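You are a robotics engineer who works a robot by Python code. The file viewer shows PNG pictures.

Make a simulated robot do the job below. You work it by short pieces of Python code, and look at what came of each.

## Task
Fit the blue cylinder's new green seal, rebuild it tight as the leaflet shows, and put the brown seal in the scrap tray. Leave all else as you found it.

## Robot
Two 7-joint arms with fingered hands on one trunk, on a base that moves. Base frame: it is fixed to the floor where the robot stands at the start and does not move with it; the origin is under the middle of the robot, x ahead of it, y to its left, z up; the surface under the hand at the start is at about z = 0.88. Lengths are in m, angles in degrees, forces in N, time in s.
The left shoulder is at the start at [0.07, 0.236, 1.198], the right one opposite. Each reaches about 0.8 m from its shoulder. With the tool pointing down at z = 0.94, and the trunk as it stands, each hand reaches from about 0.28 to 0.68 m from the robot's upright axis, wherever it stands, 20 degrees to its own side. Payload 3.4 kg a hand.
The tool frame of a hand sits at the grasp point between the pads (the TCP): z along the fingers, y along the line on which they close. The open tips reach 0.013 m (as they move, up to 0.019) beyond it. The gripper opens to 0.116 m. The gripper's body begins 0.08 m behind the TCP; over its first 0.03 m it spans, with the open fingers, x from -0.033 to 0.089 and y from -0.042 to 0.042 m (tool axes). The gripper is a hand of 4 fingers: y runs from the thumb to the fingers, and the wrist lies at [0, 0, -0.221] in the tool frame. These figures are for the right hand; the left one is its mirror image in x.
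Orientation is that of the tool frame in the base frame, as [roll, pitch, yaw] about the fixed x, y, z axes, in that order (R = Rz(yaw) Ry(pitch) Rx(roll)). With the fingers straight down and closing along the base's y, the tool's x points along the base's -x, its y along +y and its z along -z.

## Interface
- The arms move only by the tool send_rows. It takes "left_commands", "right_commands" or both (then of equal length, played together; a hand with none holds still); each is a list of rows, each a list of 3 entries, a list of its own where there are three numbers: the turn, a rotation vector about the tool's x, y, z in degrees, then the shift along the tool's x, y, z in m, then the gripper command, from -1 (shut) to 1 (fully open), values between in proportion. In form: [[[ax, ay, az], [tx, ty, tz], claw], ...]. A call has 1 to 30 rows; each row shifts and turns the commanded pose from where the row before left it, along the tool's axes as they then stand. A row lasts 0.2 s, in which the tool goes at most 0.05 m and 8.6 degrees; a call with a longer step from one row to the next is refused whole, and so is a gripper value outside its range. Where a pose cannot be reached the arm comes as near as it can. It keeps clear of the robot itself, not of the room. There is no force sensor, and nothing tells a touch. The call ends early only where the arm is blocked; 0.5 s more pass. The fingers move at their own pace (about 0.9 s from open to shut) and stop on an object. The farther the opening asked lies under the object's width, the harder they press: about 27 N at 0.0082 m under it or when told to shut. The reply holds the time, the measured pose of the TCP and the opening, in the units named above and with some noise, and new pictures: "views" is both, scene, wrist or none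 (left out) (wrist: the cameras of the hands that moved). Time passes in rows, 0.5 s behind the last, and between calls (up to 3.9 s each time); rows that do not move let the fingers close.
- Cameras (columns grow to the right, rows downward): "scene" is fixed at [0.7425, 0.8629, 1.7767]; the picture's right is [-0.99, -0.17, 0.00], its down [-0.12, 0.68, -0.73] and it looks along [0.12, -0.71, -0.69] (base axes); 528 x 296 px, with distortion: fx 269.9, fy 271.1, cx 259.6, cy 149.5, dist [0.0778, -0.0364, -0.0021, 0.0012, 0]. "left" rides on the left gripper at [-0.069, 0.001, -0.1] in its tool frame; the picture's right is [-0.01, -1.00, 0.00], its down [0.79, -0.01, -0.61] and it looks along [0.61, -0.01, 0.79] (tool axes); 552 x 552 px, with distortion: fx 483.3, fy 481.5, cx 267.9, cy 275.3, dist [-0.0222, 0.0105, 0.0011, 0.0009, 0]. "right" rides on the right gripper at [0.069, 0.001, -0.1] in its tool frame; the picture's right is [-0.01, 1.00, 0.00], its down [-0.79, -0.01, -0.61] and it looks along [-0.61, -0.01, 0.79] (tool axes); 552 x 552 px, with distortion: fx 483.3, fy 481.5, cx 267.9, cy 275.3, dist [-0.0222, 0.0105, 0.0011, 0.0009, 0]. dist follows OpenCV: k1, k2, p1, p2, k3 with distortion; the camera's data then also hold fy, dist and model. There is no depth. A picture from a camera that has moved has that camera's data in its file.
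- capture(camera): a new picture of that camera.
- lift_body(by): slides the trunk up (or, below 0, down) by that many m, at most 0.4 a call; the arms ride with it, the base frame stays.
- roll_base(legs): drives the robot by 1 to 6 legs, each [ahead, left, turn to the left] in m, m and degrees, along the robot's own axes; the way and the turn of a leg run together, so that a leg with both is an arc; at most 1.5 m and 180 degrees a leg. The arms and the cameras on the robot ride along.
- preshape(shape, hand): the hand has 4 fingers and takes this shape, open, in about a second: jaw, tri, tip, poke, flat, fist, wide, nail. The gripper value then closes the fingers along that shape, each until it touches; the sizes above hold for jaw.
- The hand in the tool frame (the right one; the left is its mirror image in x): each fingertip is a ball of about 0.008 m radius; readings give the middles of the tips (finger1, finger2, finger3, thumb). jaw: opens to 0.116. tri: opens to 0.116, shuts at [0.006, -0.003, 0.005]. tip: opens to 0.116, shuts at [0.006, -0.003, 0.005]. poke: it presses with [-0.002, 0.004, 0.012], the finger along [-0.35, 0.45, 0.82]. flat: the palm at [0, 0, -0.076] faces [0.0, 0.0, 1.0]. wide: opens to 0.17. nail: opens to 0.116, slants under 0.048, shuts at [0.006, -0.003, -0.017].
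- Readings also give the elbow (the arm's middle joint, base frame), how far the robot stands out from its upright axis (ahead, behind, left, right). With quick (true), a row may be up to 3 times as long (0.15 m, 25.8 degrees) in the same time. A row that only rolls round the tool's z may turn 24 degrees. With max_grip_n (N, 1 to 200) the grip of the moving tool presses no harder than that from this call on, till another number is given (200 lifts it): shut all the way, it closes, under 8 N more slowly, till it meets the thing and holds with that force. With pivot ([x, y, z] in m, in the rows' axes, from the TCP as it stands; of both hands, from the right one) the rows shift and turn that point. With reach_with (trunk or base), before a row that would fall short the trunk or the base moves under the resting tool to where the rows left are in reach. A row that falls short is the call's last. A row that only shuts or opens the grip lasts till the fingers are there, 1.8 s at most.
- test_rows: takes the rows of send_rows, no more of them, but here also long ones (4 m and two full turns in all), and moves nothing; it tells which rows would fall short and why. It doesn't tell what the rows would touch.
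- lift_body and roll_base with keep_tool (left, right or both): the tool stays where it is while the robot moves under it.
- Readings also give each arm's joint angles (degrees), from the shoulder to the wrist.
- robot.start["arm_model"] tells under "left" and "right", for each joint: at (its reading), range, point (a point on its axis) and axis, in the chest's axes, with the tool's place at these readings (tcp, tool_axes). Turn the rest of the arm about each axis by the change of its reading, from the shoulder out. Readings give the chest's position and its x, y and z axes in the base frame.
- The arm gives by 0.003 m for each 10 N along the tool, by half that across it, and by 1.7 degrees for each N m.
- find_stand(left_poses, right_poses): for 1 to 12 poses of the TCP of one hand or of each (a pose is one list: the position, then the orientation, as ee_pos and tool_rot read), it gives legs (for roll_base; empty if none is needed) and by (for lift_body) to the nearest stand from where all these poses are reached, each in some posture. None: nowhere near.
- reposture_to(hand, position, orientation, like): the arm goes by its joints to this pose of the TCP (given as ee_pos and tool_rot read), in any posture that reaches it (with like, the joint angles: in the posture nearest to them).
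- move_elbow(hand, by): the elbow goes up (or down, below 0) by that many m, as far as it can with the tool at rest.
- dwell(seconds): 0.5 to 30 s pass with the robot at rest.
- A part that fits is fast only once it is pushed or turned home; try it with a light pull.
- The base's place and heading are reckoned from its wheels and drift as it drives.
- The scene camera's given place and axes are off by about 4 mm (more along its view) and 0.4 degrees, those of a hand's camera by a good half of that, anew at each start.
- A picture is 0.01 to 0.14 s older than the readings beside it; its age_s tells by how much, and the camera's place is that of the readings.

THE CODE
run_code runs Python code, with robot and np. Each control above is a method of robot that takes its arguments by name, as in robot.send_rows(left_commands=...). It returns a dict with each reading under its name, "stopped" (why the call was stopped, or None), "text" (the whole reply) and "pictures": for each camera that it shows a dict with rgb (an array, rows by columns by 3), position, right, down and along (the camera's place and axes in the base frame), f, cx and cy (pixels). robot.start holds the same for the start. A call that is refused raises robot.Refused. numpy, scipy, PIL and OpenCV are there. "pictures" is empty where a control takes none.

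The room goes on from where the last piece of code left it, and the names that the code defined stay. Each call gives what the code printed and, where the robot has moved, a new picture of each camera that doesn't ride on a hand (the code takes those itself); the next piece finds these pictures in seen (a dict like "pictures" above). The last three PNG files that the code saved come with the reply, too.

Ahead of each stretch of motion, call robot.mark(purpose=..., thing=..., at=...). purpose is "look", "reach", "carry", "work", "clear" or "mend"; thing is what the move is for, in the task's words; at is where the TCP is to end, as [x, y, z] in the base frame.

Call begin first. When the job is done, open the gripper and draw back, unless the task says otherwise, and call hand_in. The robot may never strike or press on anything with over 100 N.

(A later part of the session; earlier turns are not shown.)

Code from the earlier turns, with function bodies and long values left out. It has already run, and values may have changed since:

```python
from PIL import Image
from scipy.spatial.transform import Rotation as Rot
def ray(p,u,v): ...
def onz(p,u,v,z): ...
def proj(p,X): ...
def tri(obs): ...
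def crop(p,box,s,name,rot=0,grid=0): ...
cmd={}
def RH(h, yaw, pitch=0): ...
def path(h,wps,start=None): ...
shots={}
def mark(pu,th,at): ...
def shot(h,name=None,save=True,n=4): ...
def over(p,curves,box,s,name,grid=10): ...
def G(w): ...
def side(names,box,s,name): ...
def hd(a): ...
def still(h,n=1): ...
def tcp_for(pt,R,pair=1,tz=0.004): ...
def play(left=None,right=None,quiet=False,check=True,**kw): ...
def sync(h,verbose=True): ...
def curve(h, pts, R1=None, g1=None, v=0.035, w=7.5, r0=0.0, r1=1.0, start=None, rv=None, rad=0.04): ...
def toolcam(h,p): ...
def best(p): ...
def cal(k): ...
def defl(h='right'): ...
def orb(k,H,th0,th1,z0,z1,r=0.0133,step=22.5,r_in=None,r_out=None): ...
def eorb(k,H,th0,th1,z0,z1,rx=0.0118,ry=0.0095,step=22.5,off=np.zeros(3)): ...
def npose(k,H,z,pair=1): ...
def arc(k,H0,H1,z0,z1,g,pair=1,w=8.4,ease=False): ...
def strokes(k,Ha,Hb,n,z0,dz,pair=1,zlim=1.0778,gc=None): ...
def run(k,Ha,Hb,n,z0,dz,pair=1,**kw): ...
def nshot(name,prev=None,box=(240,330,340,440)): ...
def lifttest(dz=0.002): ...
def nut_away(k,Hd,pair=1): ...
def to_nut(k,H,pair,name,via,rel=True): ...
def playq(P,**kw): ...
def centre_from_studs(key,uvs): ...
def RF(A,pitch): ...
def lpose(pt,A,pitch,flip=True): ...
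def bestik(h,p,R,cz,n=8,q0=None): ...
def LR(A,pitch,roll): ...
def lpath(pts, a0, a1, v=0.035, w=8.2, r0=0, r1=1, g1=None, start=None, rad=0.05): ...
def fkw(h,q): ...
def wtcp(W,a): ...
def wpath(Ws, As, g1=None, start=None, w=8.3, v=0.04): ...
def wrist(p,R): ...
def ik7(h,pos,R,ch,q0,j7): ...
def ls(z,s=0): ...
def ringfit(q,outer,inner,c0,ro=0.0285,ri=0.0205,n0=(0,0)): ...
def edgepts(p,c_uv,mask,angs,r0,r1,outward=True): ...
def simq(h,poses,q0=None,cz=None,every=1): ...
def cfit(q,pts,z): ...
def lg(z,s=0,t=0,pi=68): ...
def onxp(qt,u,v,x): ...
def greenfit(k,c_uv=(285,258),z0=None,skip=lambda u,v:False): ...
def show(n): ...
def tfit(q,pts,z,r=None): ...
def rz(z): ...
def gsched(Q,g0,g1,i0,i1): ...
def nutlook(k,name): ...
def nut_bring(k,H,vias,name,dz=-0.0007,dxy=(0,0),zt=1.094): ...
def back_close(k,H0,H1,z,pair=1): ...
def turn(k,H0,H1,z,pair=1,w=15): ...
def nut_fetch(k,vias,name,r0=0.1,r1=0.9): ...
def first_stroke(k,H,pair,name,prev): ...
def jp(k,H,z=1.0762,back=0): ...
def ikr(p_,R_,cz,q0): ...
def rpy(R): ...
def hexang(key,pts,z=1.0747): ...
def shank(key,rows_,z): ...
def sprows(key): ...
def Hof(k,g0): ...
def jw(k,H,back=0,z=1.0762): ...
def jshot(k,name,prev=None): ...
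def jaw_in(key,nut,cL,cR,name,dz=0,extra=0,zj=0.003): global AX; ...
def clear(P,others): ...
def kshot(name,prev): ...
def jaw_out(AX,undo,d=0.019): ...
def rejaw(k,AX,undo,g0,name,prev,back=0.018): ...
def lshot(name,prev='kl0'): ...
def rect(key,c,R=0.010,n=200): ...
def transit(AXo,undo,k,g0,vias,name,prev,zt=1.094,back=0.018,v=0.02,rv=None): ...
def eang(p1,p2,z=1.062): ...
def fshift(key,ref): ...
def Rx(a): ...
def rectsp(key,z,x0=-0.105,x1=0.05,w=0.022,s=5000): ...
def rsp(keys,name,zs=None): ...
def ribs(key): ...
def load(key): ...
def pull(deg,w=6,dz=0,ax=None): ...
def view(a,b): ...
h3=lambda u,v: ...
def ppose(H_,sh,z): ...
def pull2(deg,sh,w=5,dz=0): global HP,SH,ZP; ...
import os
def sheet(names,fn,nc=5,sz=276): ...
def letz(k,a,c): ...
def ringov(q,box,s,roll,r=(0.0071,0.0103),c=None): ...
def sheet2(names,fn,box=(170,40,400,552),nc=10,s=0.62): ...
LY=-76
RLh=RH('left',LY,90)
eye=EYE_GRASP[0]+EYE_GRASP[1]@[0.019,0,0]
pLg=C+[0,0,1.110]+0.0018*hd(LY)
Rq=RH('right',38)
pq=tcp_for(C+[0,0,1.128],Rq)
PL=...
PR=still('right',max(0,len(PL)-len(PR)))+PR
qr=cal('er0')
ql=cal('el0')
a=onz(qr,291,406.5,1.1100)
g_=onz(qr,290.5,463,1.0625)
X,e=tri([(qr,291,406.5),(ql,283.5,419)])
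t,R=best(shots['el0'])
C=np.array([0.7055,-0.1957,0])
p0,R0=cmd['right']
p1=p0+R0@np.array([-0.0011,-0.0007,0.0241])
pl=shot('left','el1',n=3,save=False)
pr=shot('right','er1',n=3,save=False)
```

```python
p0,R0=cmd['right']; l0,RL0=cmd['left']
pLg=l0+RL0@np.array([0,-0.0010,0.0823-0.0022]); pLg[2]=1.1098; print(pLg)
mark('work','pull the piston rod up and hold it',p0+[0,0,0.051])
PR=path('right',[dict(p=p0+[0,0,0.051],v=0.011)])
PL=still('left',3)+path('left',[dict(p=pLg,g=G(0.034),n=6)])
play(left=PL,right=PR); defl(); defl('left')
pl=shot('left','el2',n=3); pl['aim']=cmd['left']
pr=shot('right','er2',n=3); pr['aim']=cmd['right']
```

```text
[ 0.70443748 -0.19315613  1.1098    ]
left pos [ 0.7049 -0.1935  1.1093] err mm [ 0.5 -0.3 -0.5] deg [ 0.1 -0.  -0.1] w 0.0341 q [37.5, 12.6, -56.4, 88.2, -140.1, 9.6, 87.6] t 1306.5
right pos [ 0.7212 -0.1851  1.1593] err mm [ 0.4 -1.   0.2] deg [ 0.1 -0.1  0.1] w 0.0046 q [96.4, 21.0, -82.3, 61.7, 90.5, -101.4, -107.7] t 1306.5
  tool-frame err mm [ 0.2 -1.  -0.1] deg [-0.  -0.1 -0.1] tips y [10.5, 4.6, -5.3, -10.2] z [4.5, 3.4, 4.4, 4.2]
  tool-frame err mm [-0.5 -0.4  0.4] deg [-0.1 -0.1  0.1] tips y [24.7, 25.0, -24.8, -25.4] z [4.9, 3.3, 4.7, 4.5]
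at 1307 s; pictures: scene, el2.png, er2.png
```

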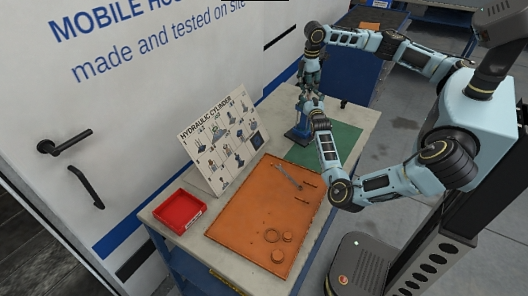

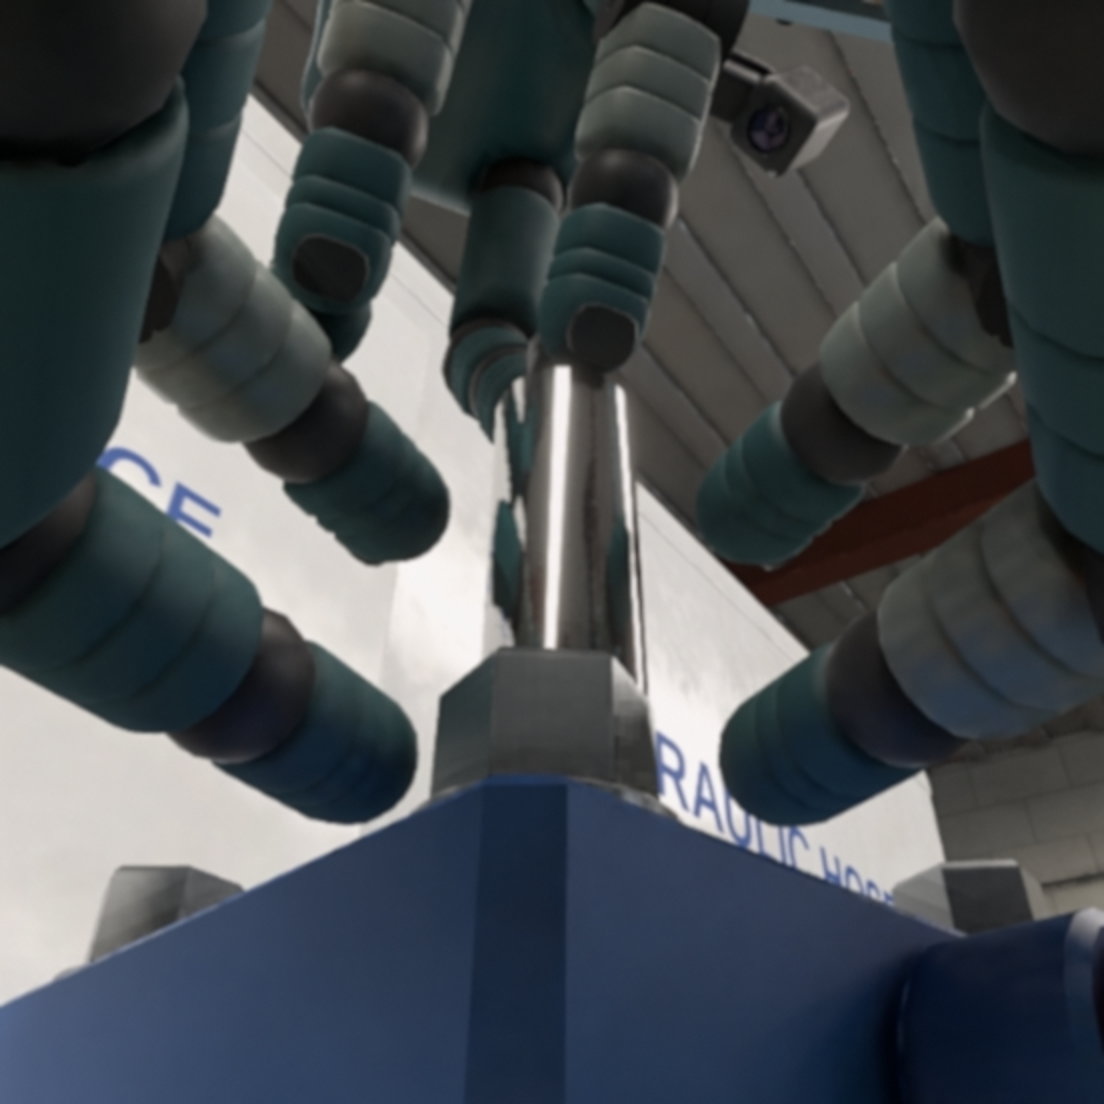

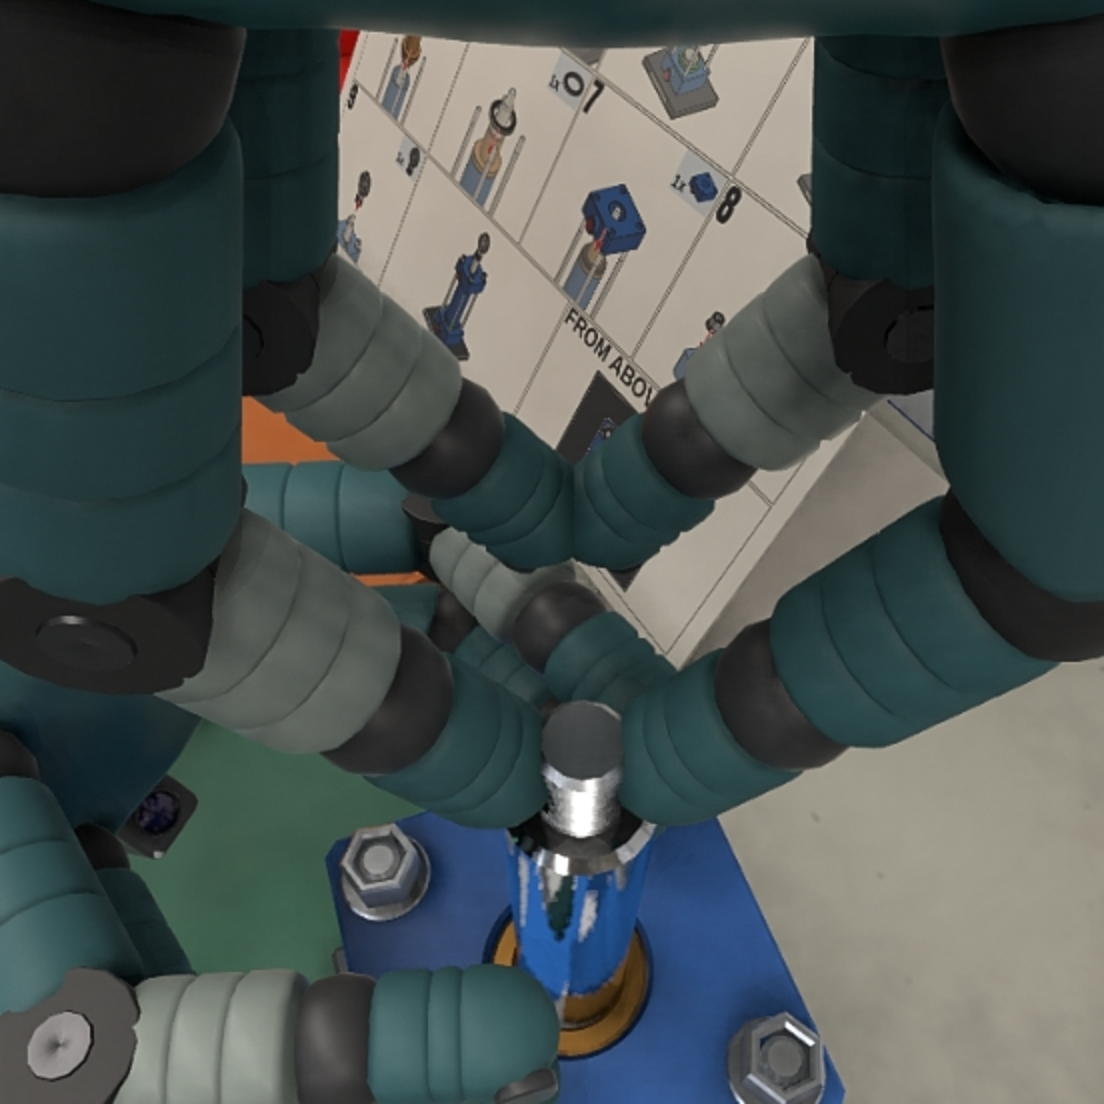

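```python
l0,RL0=cmd['left']
mark('work','hold the piston rod',l0)
play(left=path('left',[dict(p=l0+RL0@np.array([0,-0.0006,0]),n=1),dict(g=-1,n=1)]),max_grip_n=200); defl('left'); defl()
pl=shot('left','el3',n=3,save=False); pl['aim']=cmd['left']
Re=RH('right',42); pe=tcp_for(eye,Re,tz=0); print(pe)
p0=cmd['right'][0]
mark('reach','rod eye',pe)
P=[(p0,cmd['right'][1],G(0.012)),(p0+[0,0,0.002],cmd['right'][1],G(0.026))]
P+=curve('right',[p0+[0,0,0.04],[0.63,-0.33,1.17],pe+[0,0,0.11],pe+[0,0,0.028]],Re,g1=G(0.03),start=P[-1],v=0.04,rad=0.05)
play(right=P); sync('right'); defl('left')
pr=shot('right','er3',n=4); pr['aim']=cmd['right']
pl=shot('left','el4',n=3); pl['aim']=cmd['left']
```

```text
left pos [ 0.7063 -0.1941  1.1083] err mm [ 1.3 -1.1 -1.5] deg [ 0.1 -0.   0. ] w 0.0157 q [37.7, 12.4, -56.4, 87.9, -140.0, 9.6, 87.6] t 1308.2
  tool-frame err mm [-1.5 -1.   1.4] deg [ 0.  -0.1  0.1] tips y [14.2, 13.9, -15.2, -14.9] z [4.2, 4.0, 5.3, 4.1]
  tool-frame err mm [ 0.2 -1.1  0.1] deg [-0.1 -0.1 -0.1] tips y [10.5, 4.6, -5.3, -10.2] z [4.5, 3.4, 4.4, 4.2]
[ 0.51714556 -0.45533035  0.9307    ]
right pos [ 0.5172 -0.4551  0.9584] err mm [ 0.1  0.2 -0.3] deg [0.1 0.2 0.1] w 0.0291 q [74.6, 69.7, -88.4, 79.8, 86.8, -76.4, -142.7] t 1313.5
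sync right drift [-0.   0.3  0.2] [-0.02 -0.01  0.03] meas-aim [ 0.1 -0.  -0.5]
  tool-frame err mm [-2.2 -0.2  0.4] deg [-0.1 -0.1  0.2] tips y [14.2, 13.9, -15.5, -14.9] z [4.2, 4.0, 4.6, 4.1]
at 1313 s; pictures: scene, er3.png, el4.png
```

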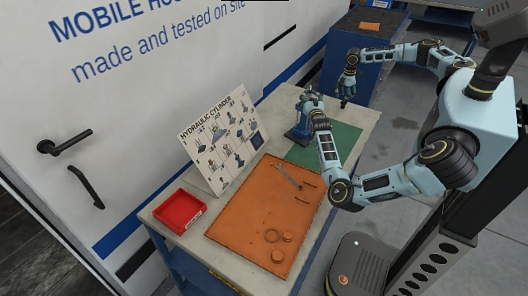

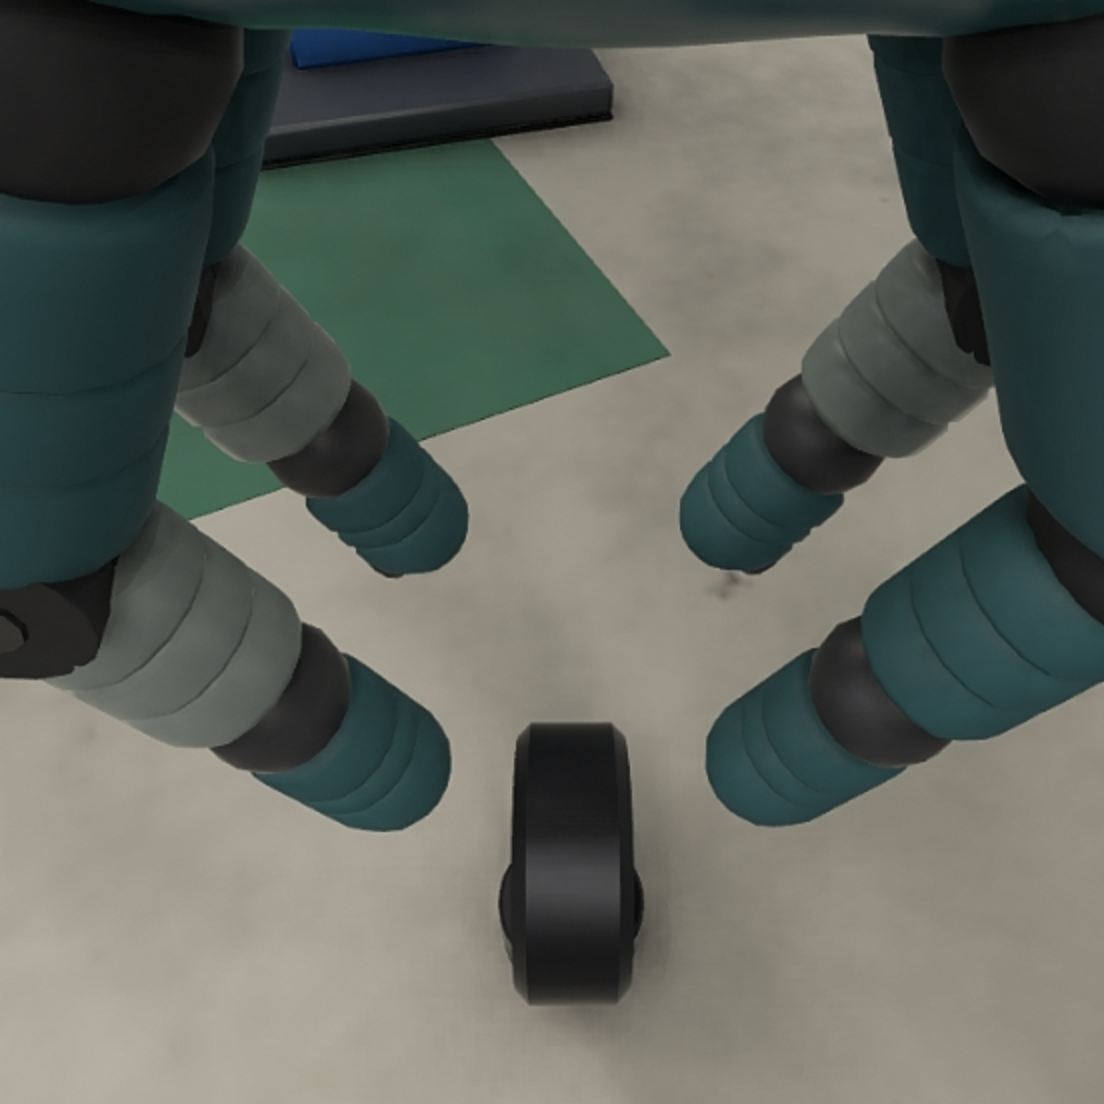

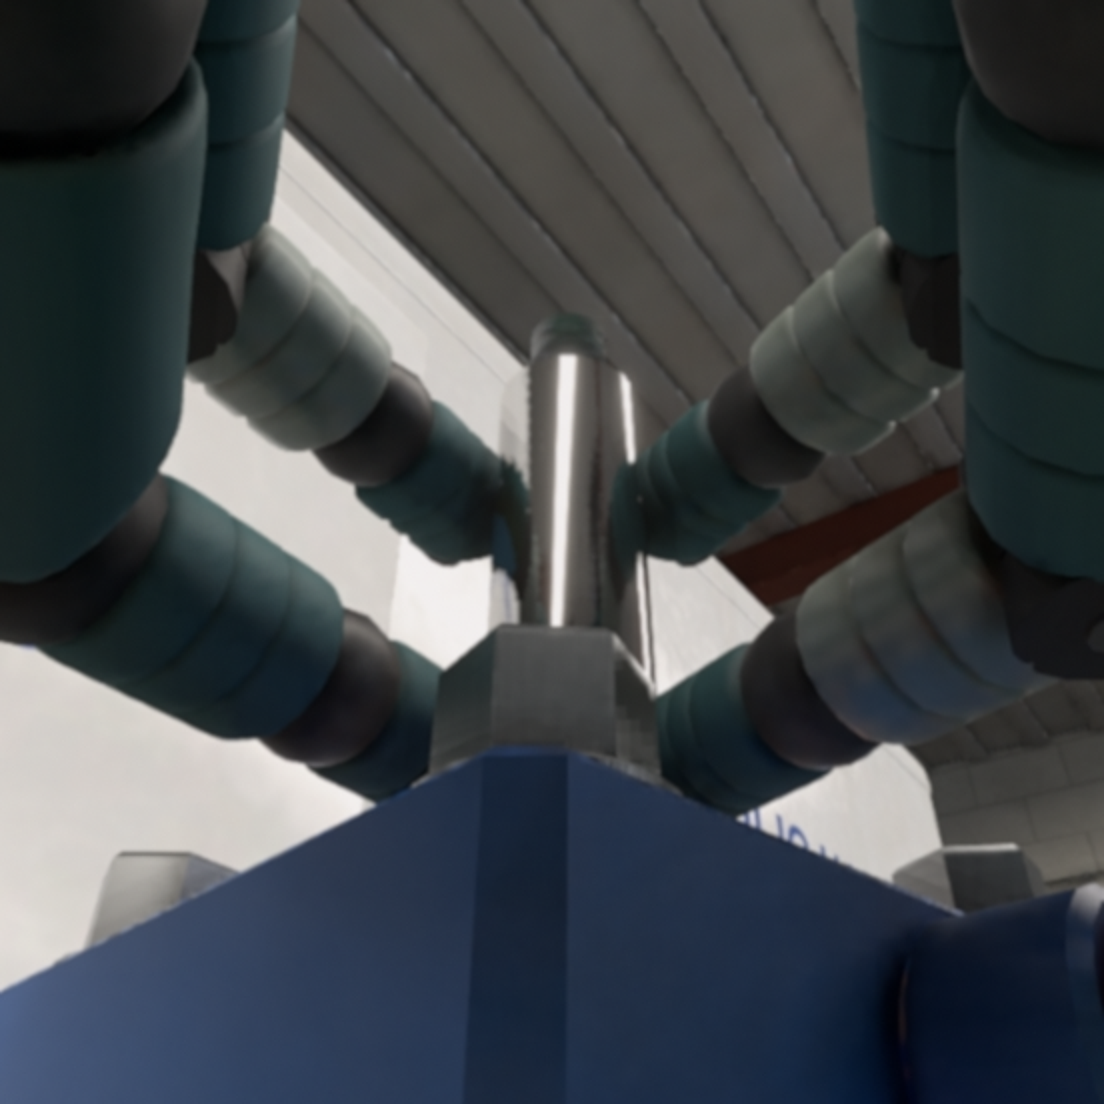

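```python
def eyefit(k,col=None,thr=70):
    p=shots[k]; g=p['rgb'].astype(float).mean(2); q=toolcam('right',p)
    return g,q
def eyec(k,u,v0,v1,Rr=0.018):
    q=toolcam('right',shots[k]); o,d0=ray(q,u,v0); _,d1=ray(q,u,v1); d0/=np.linalg.norm(d0); d1/=np.linalg.norm(d1)
    m=(d0+d1); m/=np.linalg.norm(m); half=np.arccos(d0@d1)/2; return o+m*Rr/np.sin(half)
side(['eye_placed','r39','er3','r35'],(235,310,335,520),4,'a.png')
for k in ['eye_placed','er3']:
    g=shots[k]['rgb'].astype(float).mean(2); c=g[:,280:296].mean(1); d=np.gradient(c)
    v0=300+np.argmin(d[300:400]); v1=460+np.argmax(d[460:530]); print(k,v0,v1,eyec(k,287,v0,v1).round(4),shots[k]['tcp'])
```

```text
eye_placed 320 488 [0.0237 0.0006 0.0032] [ 0.49   -0.4806  0.9315]
er3 361 501 [0.0208 0.0004 0.0293] [ 0.5172 -0.4551  0.9584]
at 1313 s; pictures: a.png
```

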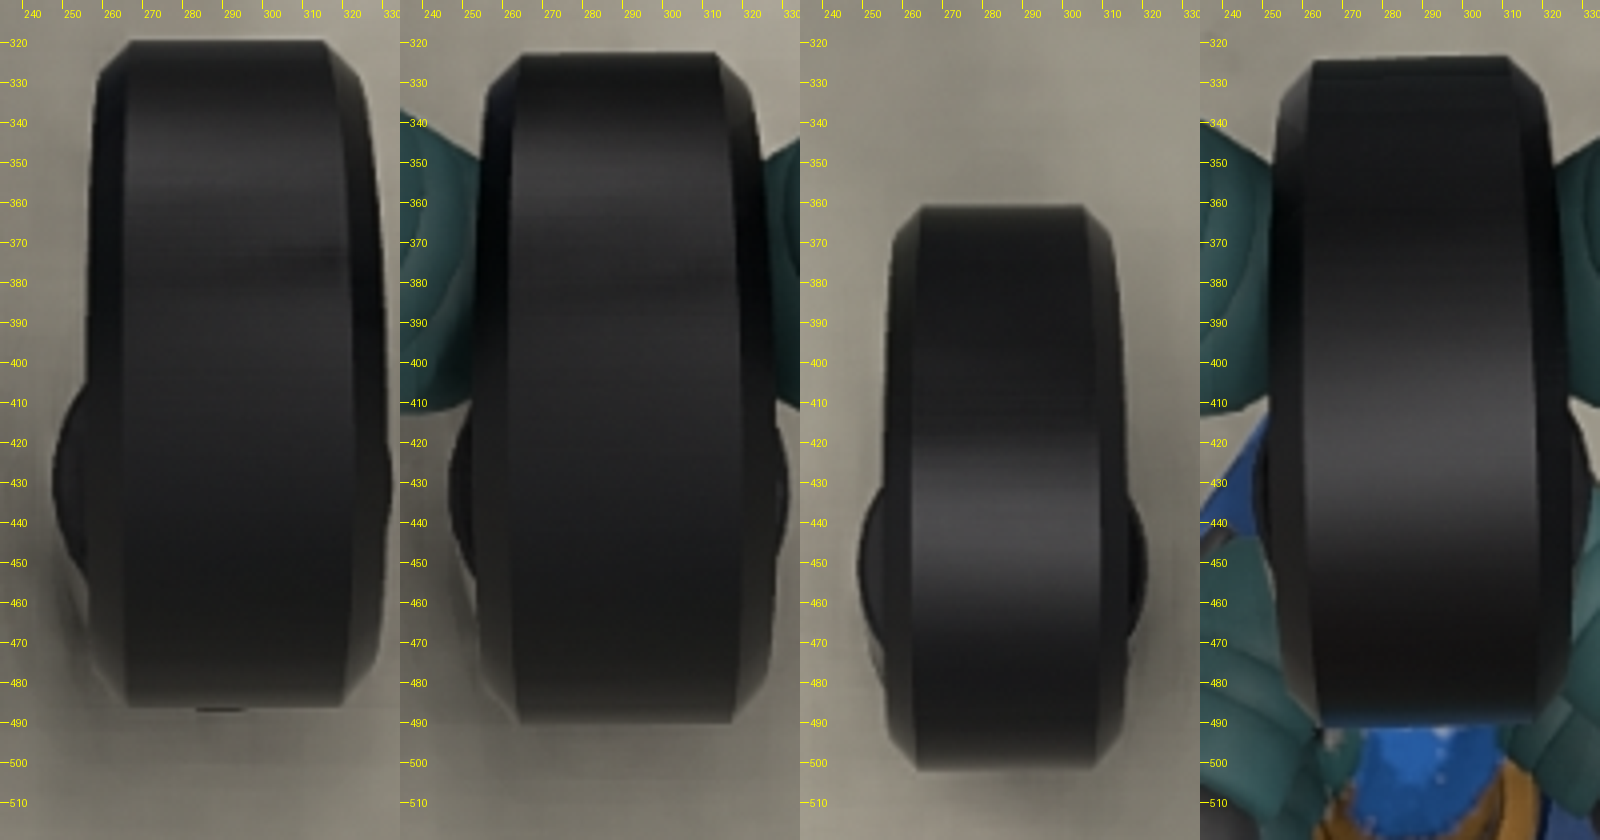

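```python
for k in ['r21','r25','r26','r29','r35','r39']: print(k,shots[k]['tcp'],np.array(shots[k]['tips'])[[0,3],1]*1000)
p0,R0=cmd['right']; p1=p0+R0@np.array([-0.0026,0.0007,0]); p1[2]=0.9338
play(right=path('right',[dict(p=p1,g=G(0.025),n=3)])); defl()
pr=shot('right','er4',n=3,save=False); pr['aim']=cmd['right']
def eyex(k,Rr=0.020):
    g=shots[k]['rgb'].astype(float).mean(2); c=g[:,280:296].mean(1); d=np.gradient(c)
    v0=300+np.argmin(d[300:400]); v1=460+np.argmax(d[460:530]); return v0,v1,(eyec(k,287,v0,v1,Rr)*1000).round(1)
print(eyex('er4'),eyex('eye_placed'),eyex('r39'),eyex('er3'))
side(['eye_placed','er4'],(200,310,380,520),4,'a.png')
```

```text
r21 [ 0.7007 -0.1855  1.1515] [ 13.4 -13.3]
r25 [ 0.6906 -0.1922  1.1997] [ 11.6 -12.6]
r26 [ 0.7065 -0.2232  1.2031] [ 11.6 -13.7]
r29 [ 0.705  -0.2222  1.2054] [ 14.5 -11.3]
r35 [ 0.7074 -0.2215  1.209 ] [ 13.7 -13.4]
r39 [ 0.4893 -0.4808  0.9306] [ 12.2 -13. ]
right pos [ 0.5188 -0.4534  0.9321] err mm [ 0.2 -0.6 -1.7] deg [0.1 0.2 0.1] w 0.0231 q [71.9, 67.6, -88.9, 77.5, 86.5, -73.2, -142.8] t 1314.6
  tool-frame err mm [ 0.2 -0.6  1.7] deg [-0.2  0.1 -0.1] tips y [20.1, 20.0, -21.1, -21.0] z [5.1, 4.9, 5.2, 5.1]
(np.int64(329), np.int64(494), array([19.5,  0.5, 18.1])) (np.int64(320), np.int64(488), array([19. ,  0.5, 14.6])) (np.int64(323), np.int64(490), array([19.2,  0.5, 15.8])) (np.int64(361), np.int64(501), array([15.8,  0.3, 43.6]))
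at 1315 s; pictures: scene, a.png
```

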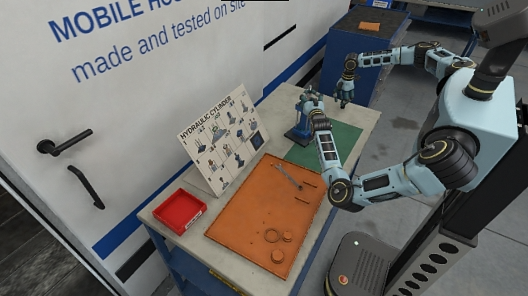

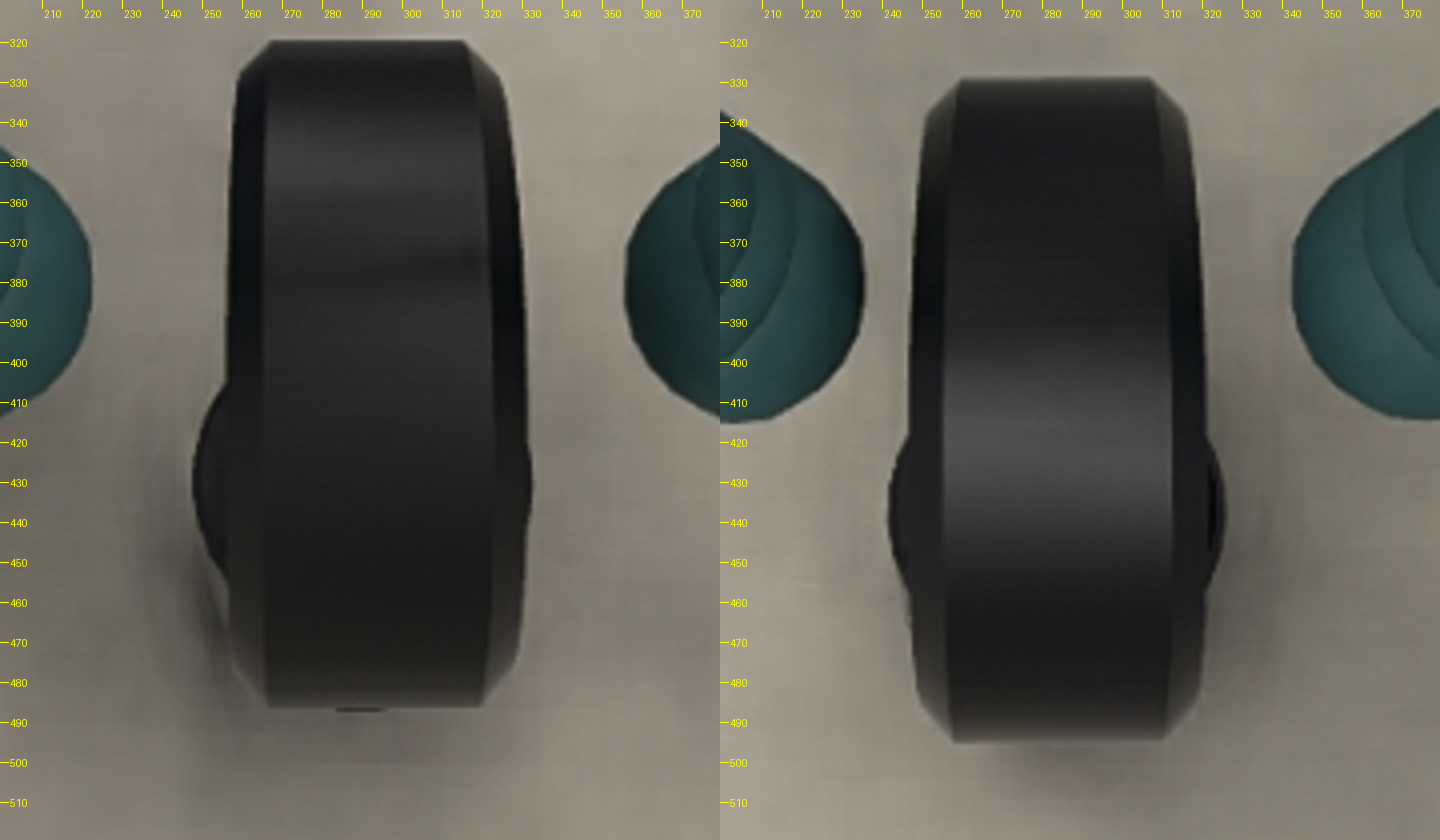

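```python
p0,R0=cmd['right']; p1=p0+R0@np.array([0.0003,0.0008,0])
play(right=path('right',[dict(p=p1,n=1),dict(g=-1,n=1)]),max_grip_n=200); defl()
pr=shot('right','er5',n=3,save=False); pr['aim']=cmd['right']; print(eyex('er5'))
H0=88; R1=RH('right',H0); p2=tcp_for(C+[0,0,1.226],R1,tz=0)
mark('carry','rod eye, onto the rod',p2-[0,0,0.02])
P=curve('right',[p1+[0,0,0.10],[0.615,-0.325,1.225],p2+[-0.01,-0.02,0.018],p2],R1,v=0.036,r0=0.1,r1=0.85,rad=0.05)
play(right=P); sync('right'); defl(); defl('left')
pr=shot('right','er6',n=4); pr['aim']=cmd['right']; print(eyex('er6'))
pl=shot('left','el6',n=4,save=False); pl['aim']=cmd['left']; crop(pl,(200,0,380,260),4,'a.png',grid=10)
```

```text
right pos [ 0.519  -0.4517  0.9326] err mm [ 1.2  0.7 -1.2] deg [0.1 0.2 0.1] w 0.0058 q [71.8, 67.8, -89.0, 77.8, 86.4, -73.1, -142.6] t 1316.0
  tool-frame err mm [-1.3 -0.2  1.2] deg [-0.2  0.1 -0.1] tips y [13.6, 5.5, -7.3, -14.0] z [5.3, 5.1, 5.2, 5.0]
(np.int64(329), np.int64(495), array([19.9,  0.5, 17.5]))
right pos [ 0.7065 -0.1783  1.2259] err mm [ 0.3 -1.6 -0.1] deg [ 0.1 -0.1  0.1] w 0.0068 q [103.1, 20.7, -80.2, 61.7, 94.1, -108.1, -156.4] t 1320.9
sync right drift [ 0.   0.  -0.3] [-0.01  0.    0.03] meas-aim [ 0.3 -1.6  0.2]
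  tool-frame err mm [ 1.6 -0.4 -0.2] deg [ 0.1 -0.1 -0.1] tips y [12.2, 3.8, -4.9, -12.4] z [4.4, 3.4, 4.2, 3.6]
  tool-frame err mm [-2.2 -0.3  0.5] deg [ 0.  -0.1  0. ] tips y [14.2, 13.9, -15.5, -14.9] z [4.2, 4.0, 4.6, 4.1]
(np.int64(328), np.int64(494), array([19.7,  0.5, 17.3]))
at 1321 s; pictures: scene, er6.png, a.png
```

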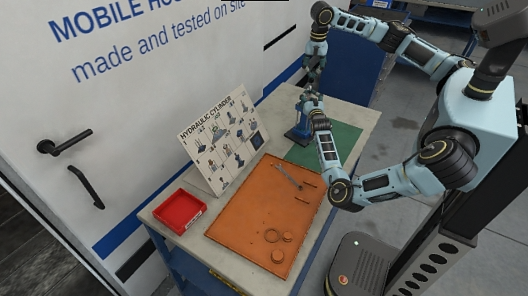

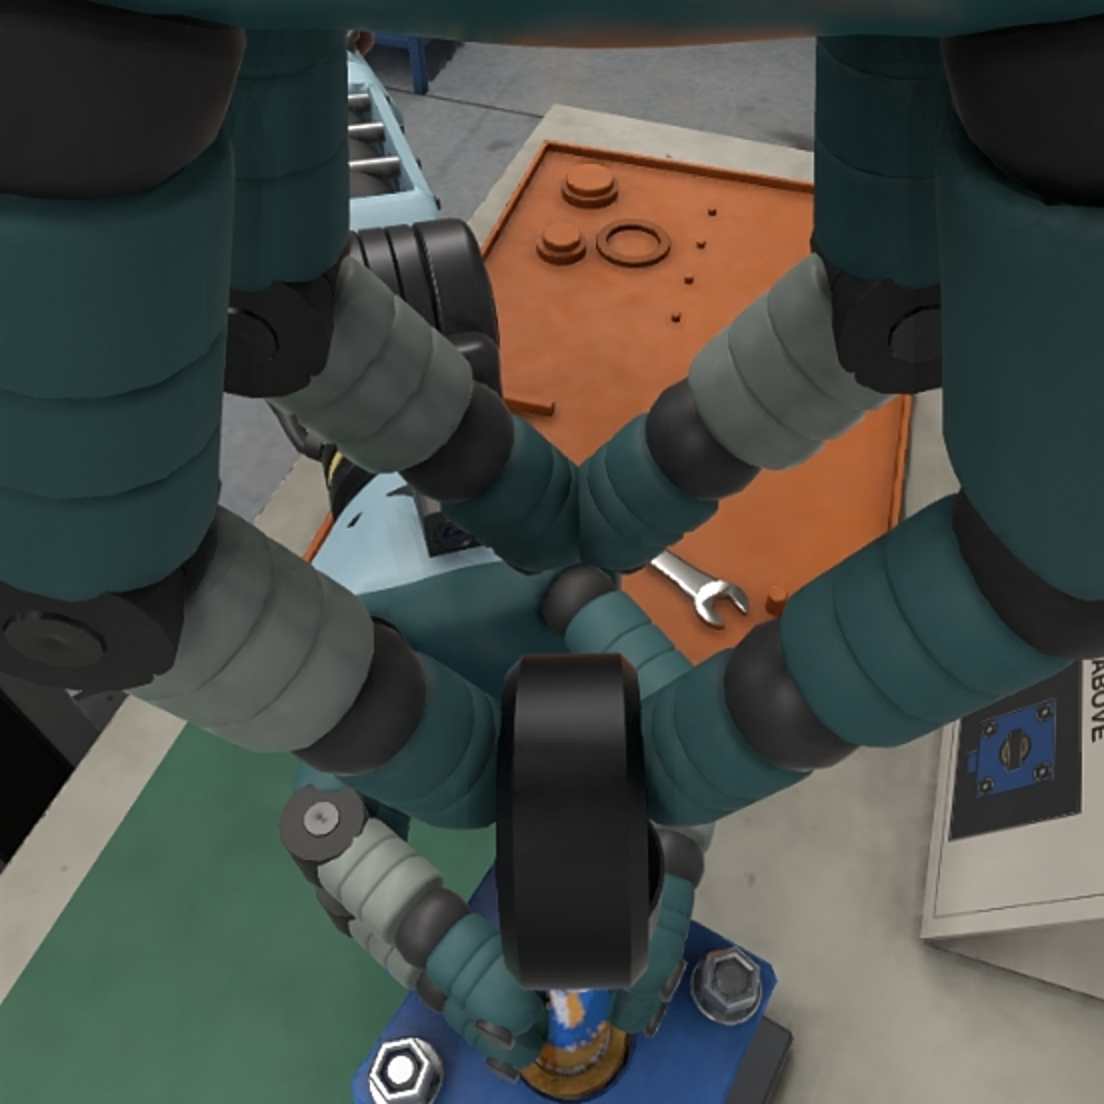

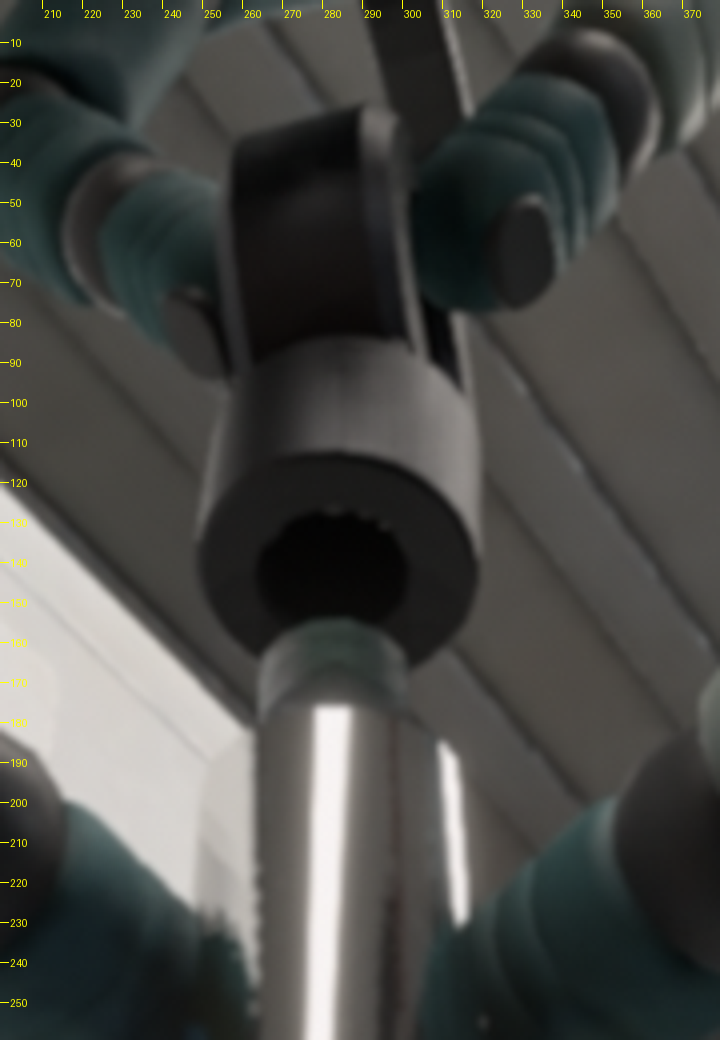

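```python
ql=cal('el6'); qr=cal('er6'); t,R=best(shots['er6'])
print('gland R',onz(qr,287,527,1.0625).round(4))
print('eye base L',onz(ql,282.7,142,1.1724).round(4),'eye centre R',(t+R@np.array([0.0197,0.0005,0.0173])).round(4))
for z in (1.158,1.159,1.160): print('stud near edge',z,(onz(ql,283,154,z)+0.0054*hd(LY)).round(4),'shoulder',(onz(ql,282,176,z-0.0165)+0.01*hd(LY)).round(4))
def circ(c,r,n=[0,0,1.]):
    n=np.array(n,float); a=np.cross(n,[1,0.1,0.05]); a/=np.linalg.norm(a); b=np.cross(n,a)
    return np.array([c+r*(a*np.cos(x)+b*np.sin(x)) for x in np.linspace(0,2*np.pi,49)])
eb=onz(ql,283.5,141.5,1.1724); ec=eb+[0,0,0.0362]; ny=R[:,1]
sc=onz(ql,283,154,1.159)+0.0054*hd(LY)
over(ql,[circ(eb,0.012),circ(eb+[0,0,0.016],0.012),circ(ec+0.008*ny,0.019,ny),circ(ec-0.008*ny,0.019,ny),circ(sc,0.0054),circ(sc-[0,0,0.0165],0.01),circ(sc-[0,0,0.04],0.01)],(220,10,350,270),5,'a.png')
side(['er4','er5','er6'],(235,320,340,510),5,'b.png')
```

```text
gland R [ 0.7063 -0.201   1.0625]
eye base L [ 0.7065 -0.193   1.1724] eye centre R [ 0.7052 -0.1972  1.2086]
stud near edge 1.158 [ 0.706 -0.192  1.158] shoulder [ 0.7059 -0.1909  1.1415]
stud near edge 1.159 [ 0.7062 -0.1927  1.159 ] shoulder [ 0.7061 -0.1918  1.1425]
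stud near edge 1.16 [ 0.7064 -0.1935  1.16  ] shoulder [ 0.7064 -0.1926  1.1435]
at 1321 s; pictures: a.png, b.png
```

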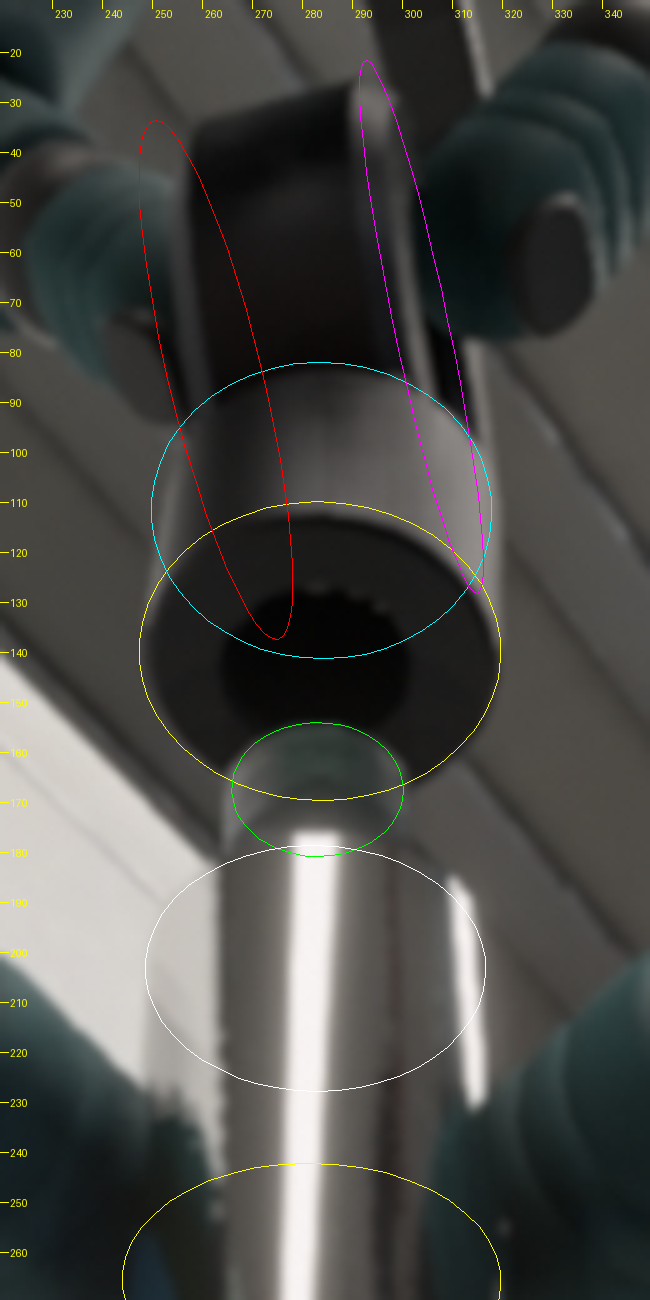

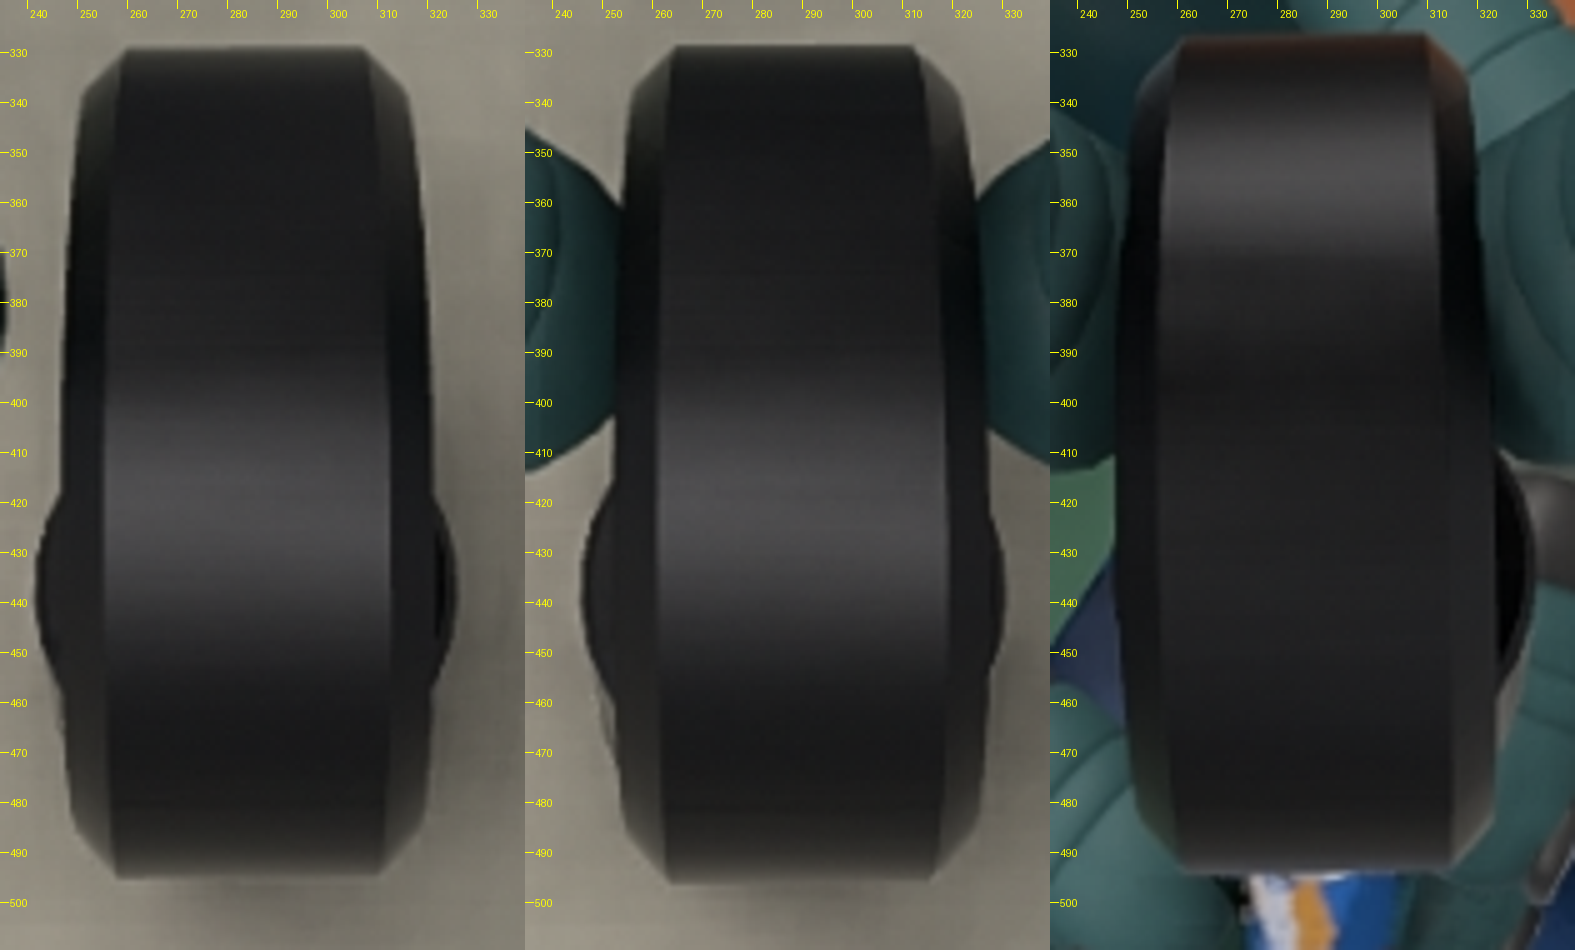

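```python
p0,R0=cmd['right']; EB=np.array([0.0182,-0.0012,0.0535]); ax=np.array([-0.043,-0.054,1.]); ax/=np.linalg.norm(ax)
Q=Rot.align_vectors([[0,0,1.]],[ax])[0].as_matrix(); R1=R0@Q; print((R1@ax).round(3))
b0=p0+R0@EB; b1=b0+np.array([-0.0002,0.0,-0.0105]); b2=b1-[0,0,0.007]
mark('work','screw the rod eye on',b2-R1@EB)
play(right=path('right',[dict(p=b1-R1@EB,R=R1,n=2),dict(p=b2-R1@EB,n=3)])); defl(); defl('left')
pr=shot('right','er7',n=4,save=False); pr['aim']=cmd['right']; print(eyex('er7'))
pl=shot('left','el7',n=4,save=False); pl['aim']=cmd['left']
side(['el6','el7','l19','l20'],(230,10,340,260),4,'a.png'); side(['er6','er7'],(235,320,340,552),4,'b.png')
```

```text
[ 0. -0. -1.]
right pos [ 0.7081 -0.175   1.2086] err mm [-0.8 -0.5  1.2] deg [ 0.1 -0.1  0. ] w 0.0068 q [102.7, 17.5, -83.7, 58.6, 93.9, -108.4, -157.1] t 1322.5
  tool-frame err mm [ 0.6  0.9 -1.2] deg [ 0.1 -0.1 -0. ] tips y [12.2, 3.8, -4.9, -12.4] z [4.4, 3.4, 4.2, 3.6]
  tool-frame err mm [-2.7 -0.1  0.6] deg [ 0.1 -0.1  0. ] tips y [14.2, 13.9, -15.5, -14.9] z [4.2, 4.0, 4.6, 4.1]
(np.int64(327), np.int64(493), array([19.5,  0.5, 17.1]))
at 1322 s; pictures: scene, a.png, b.png
```

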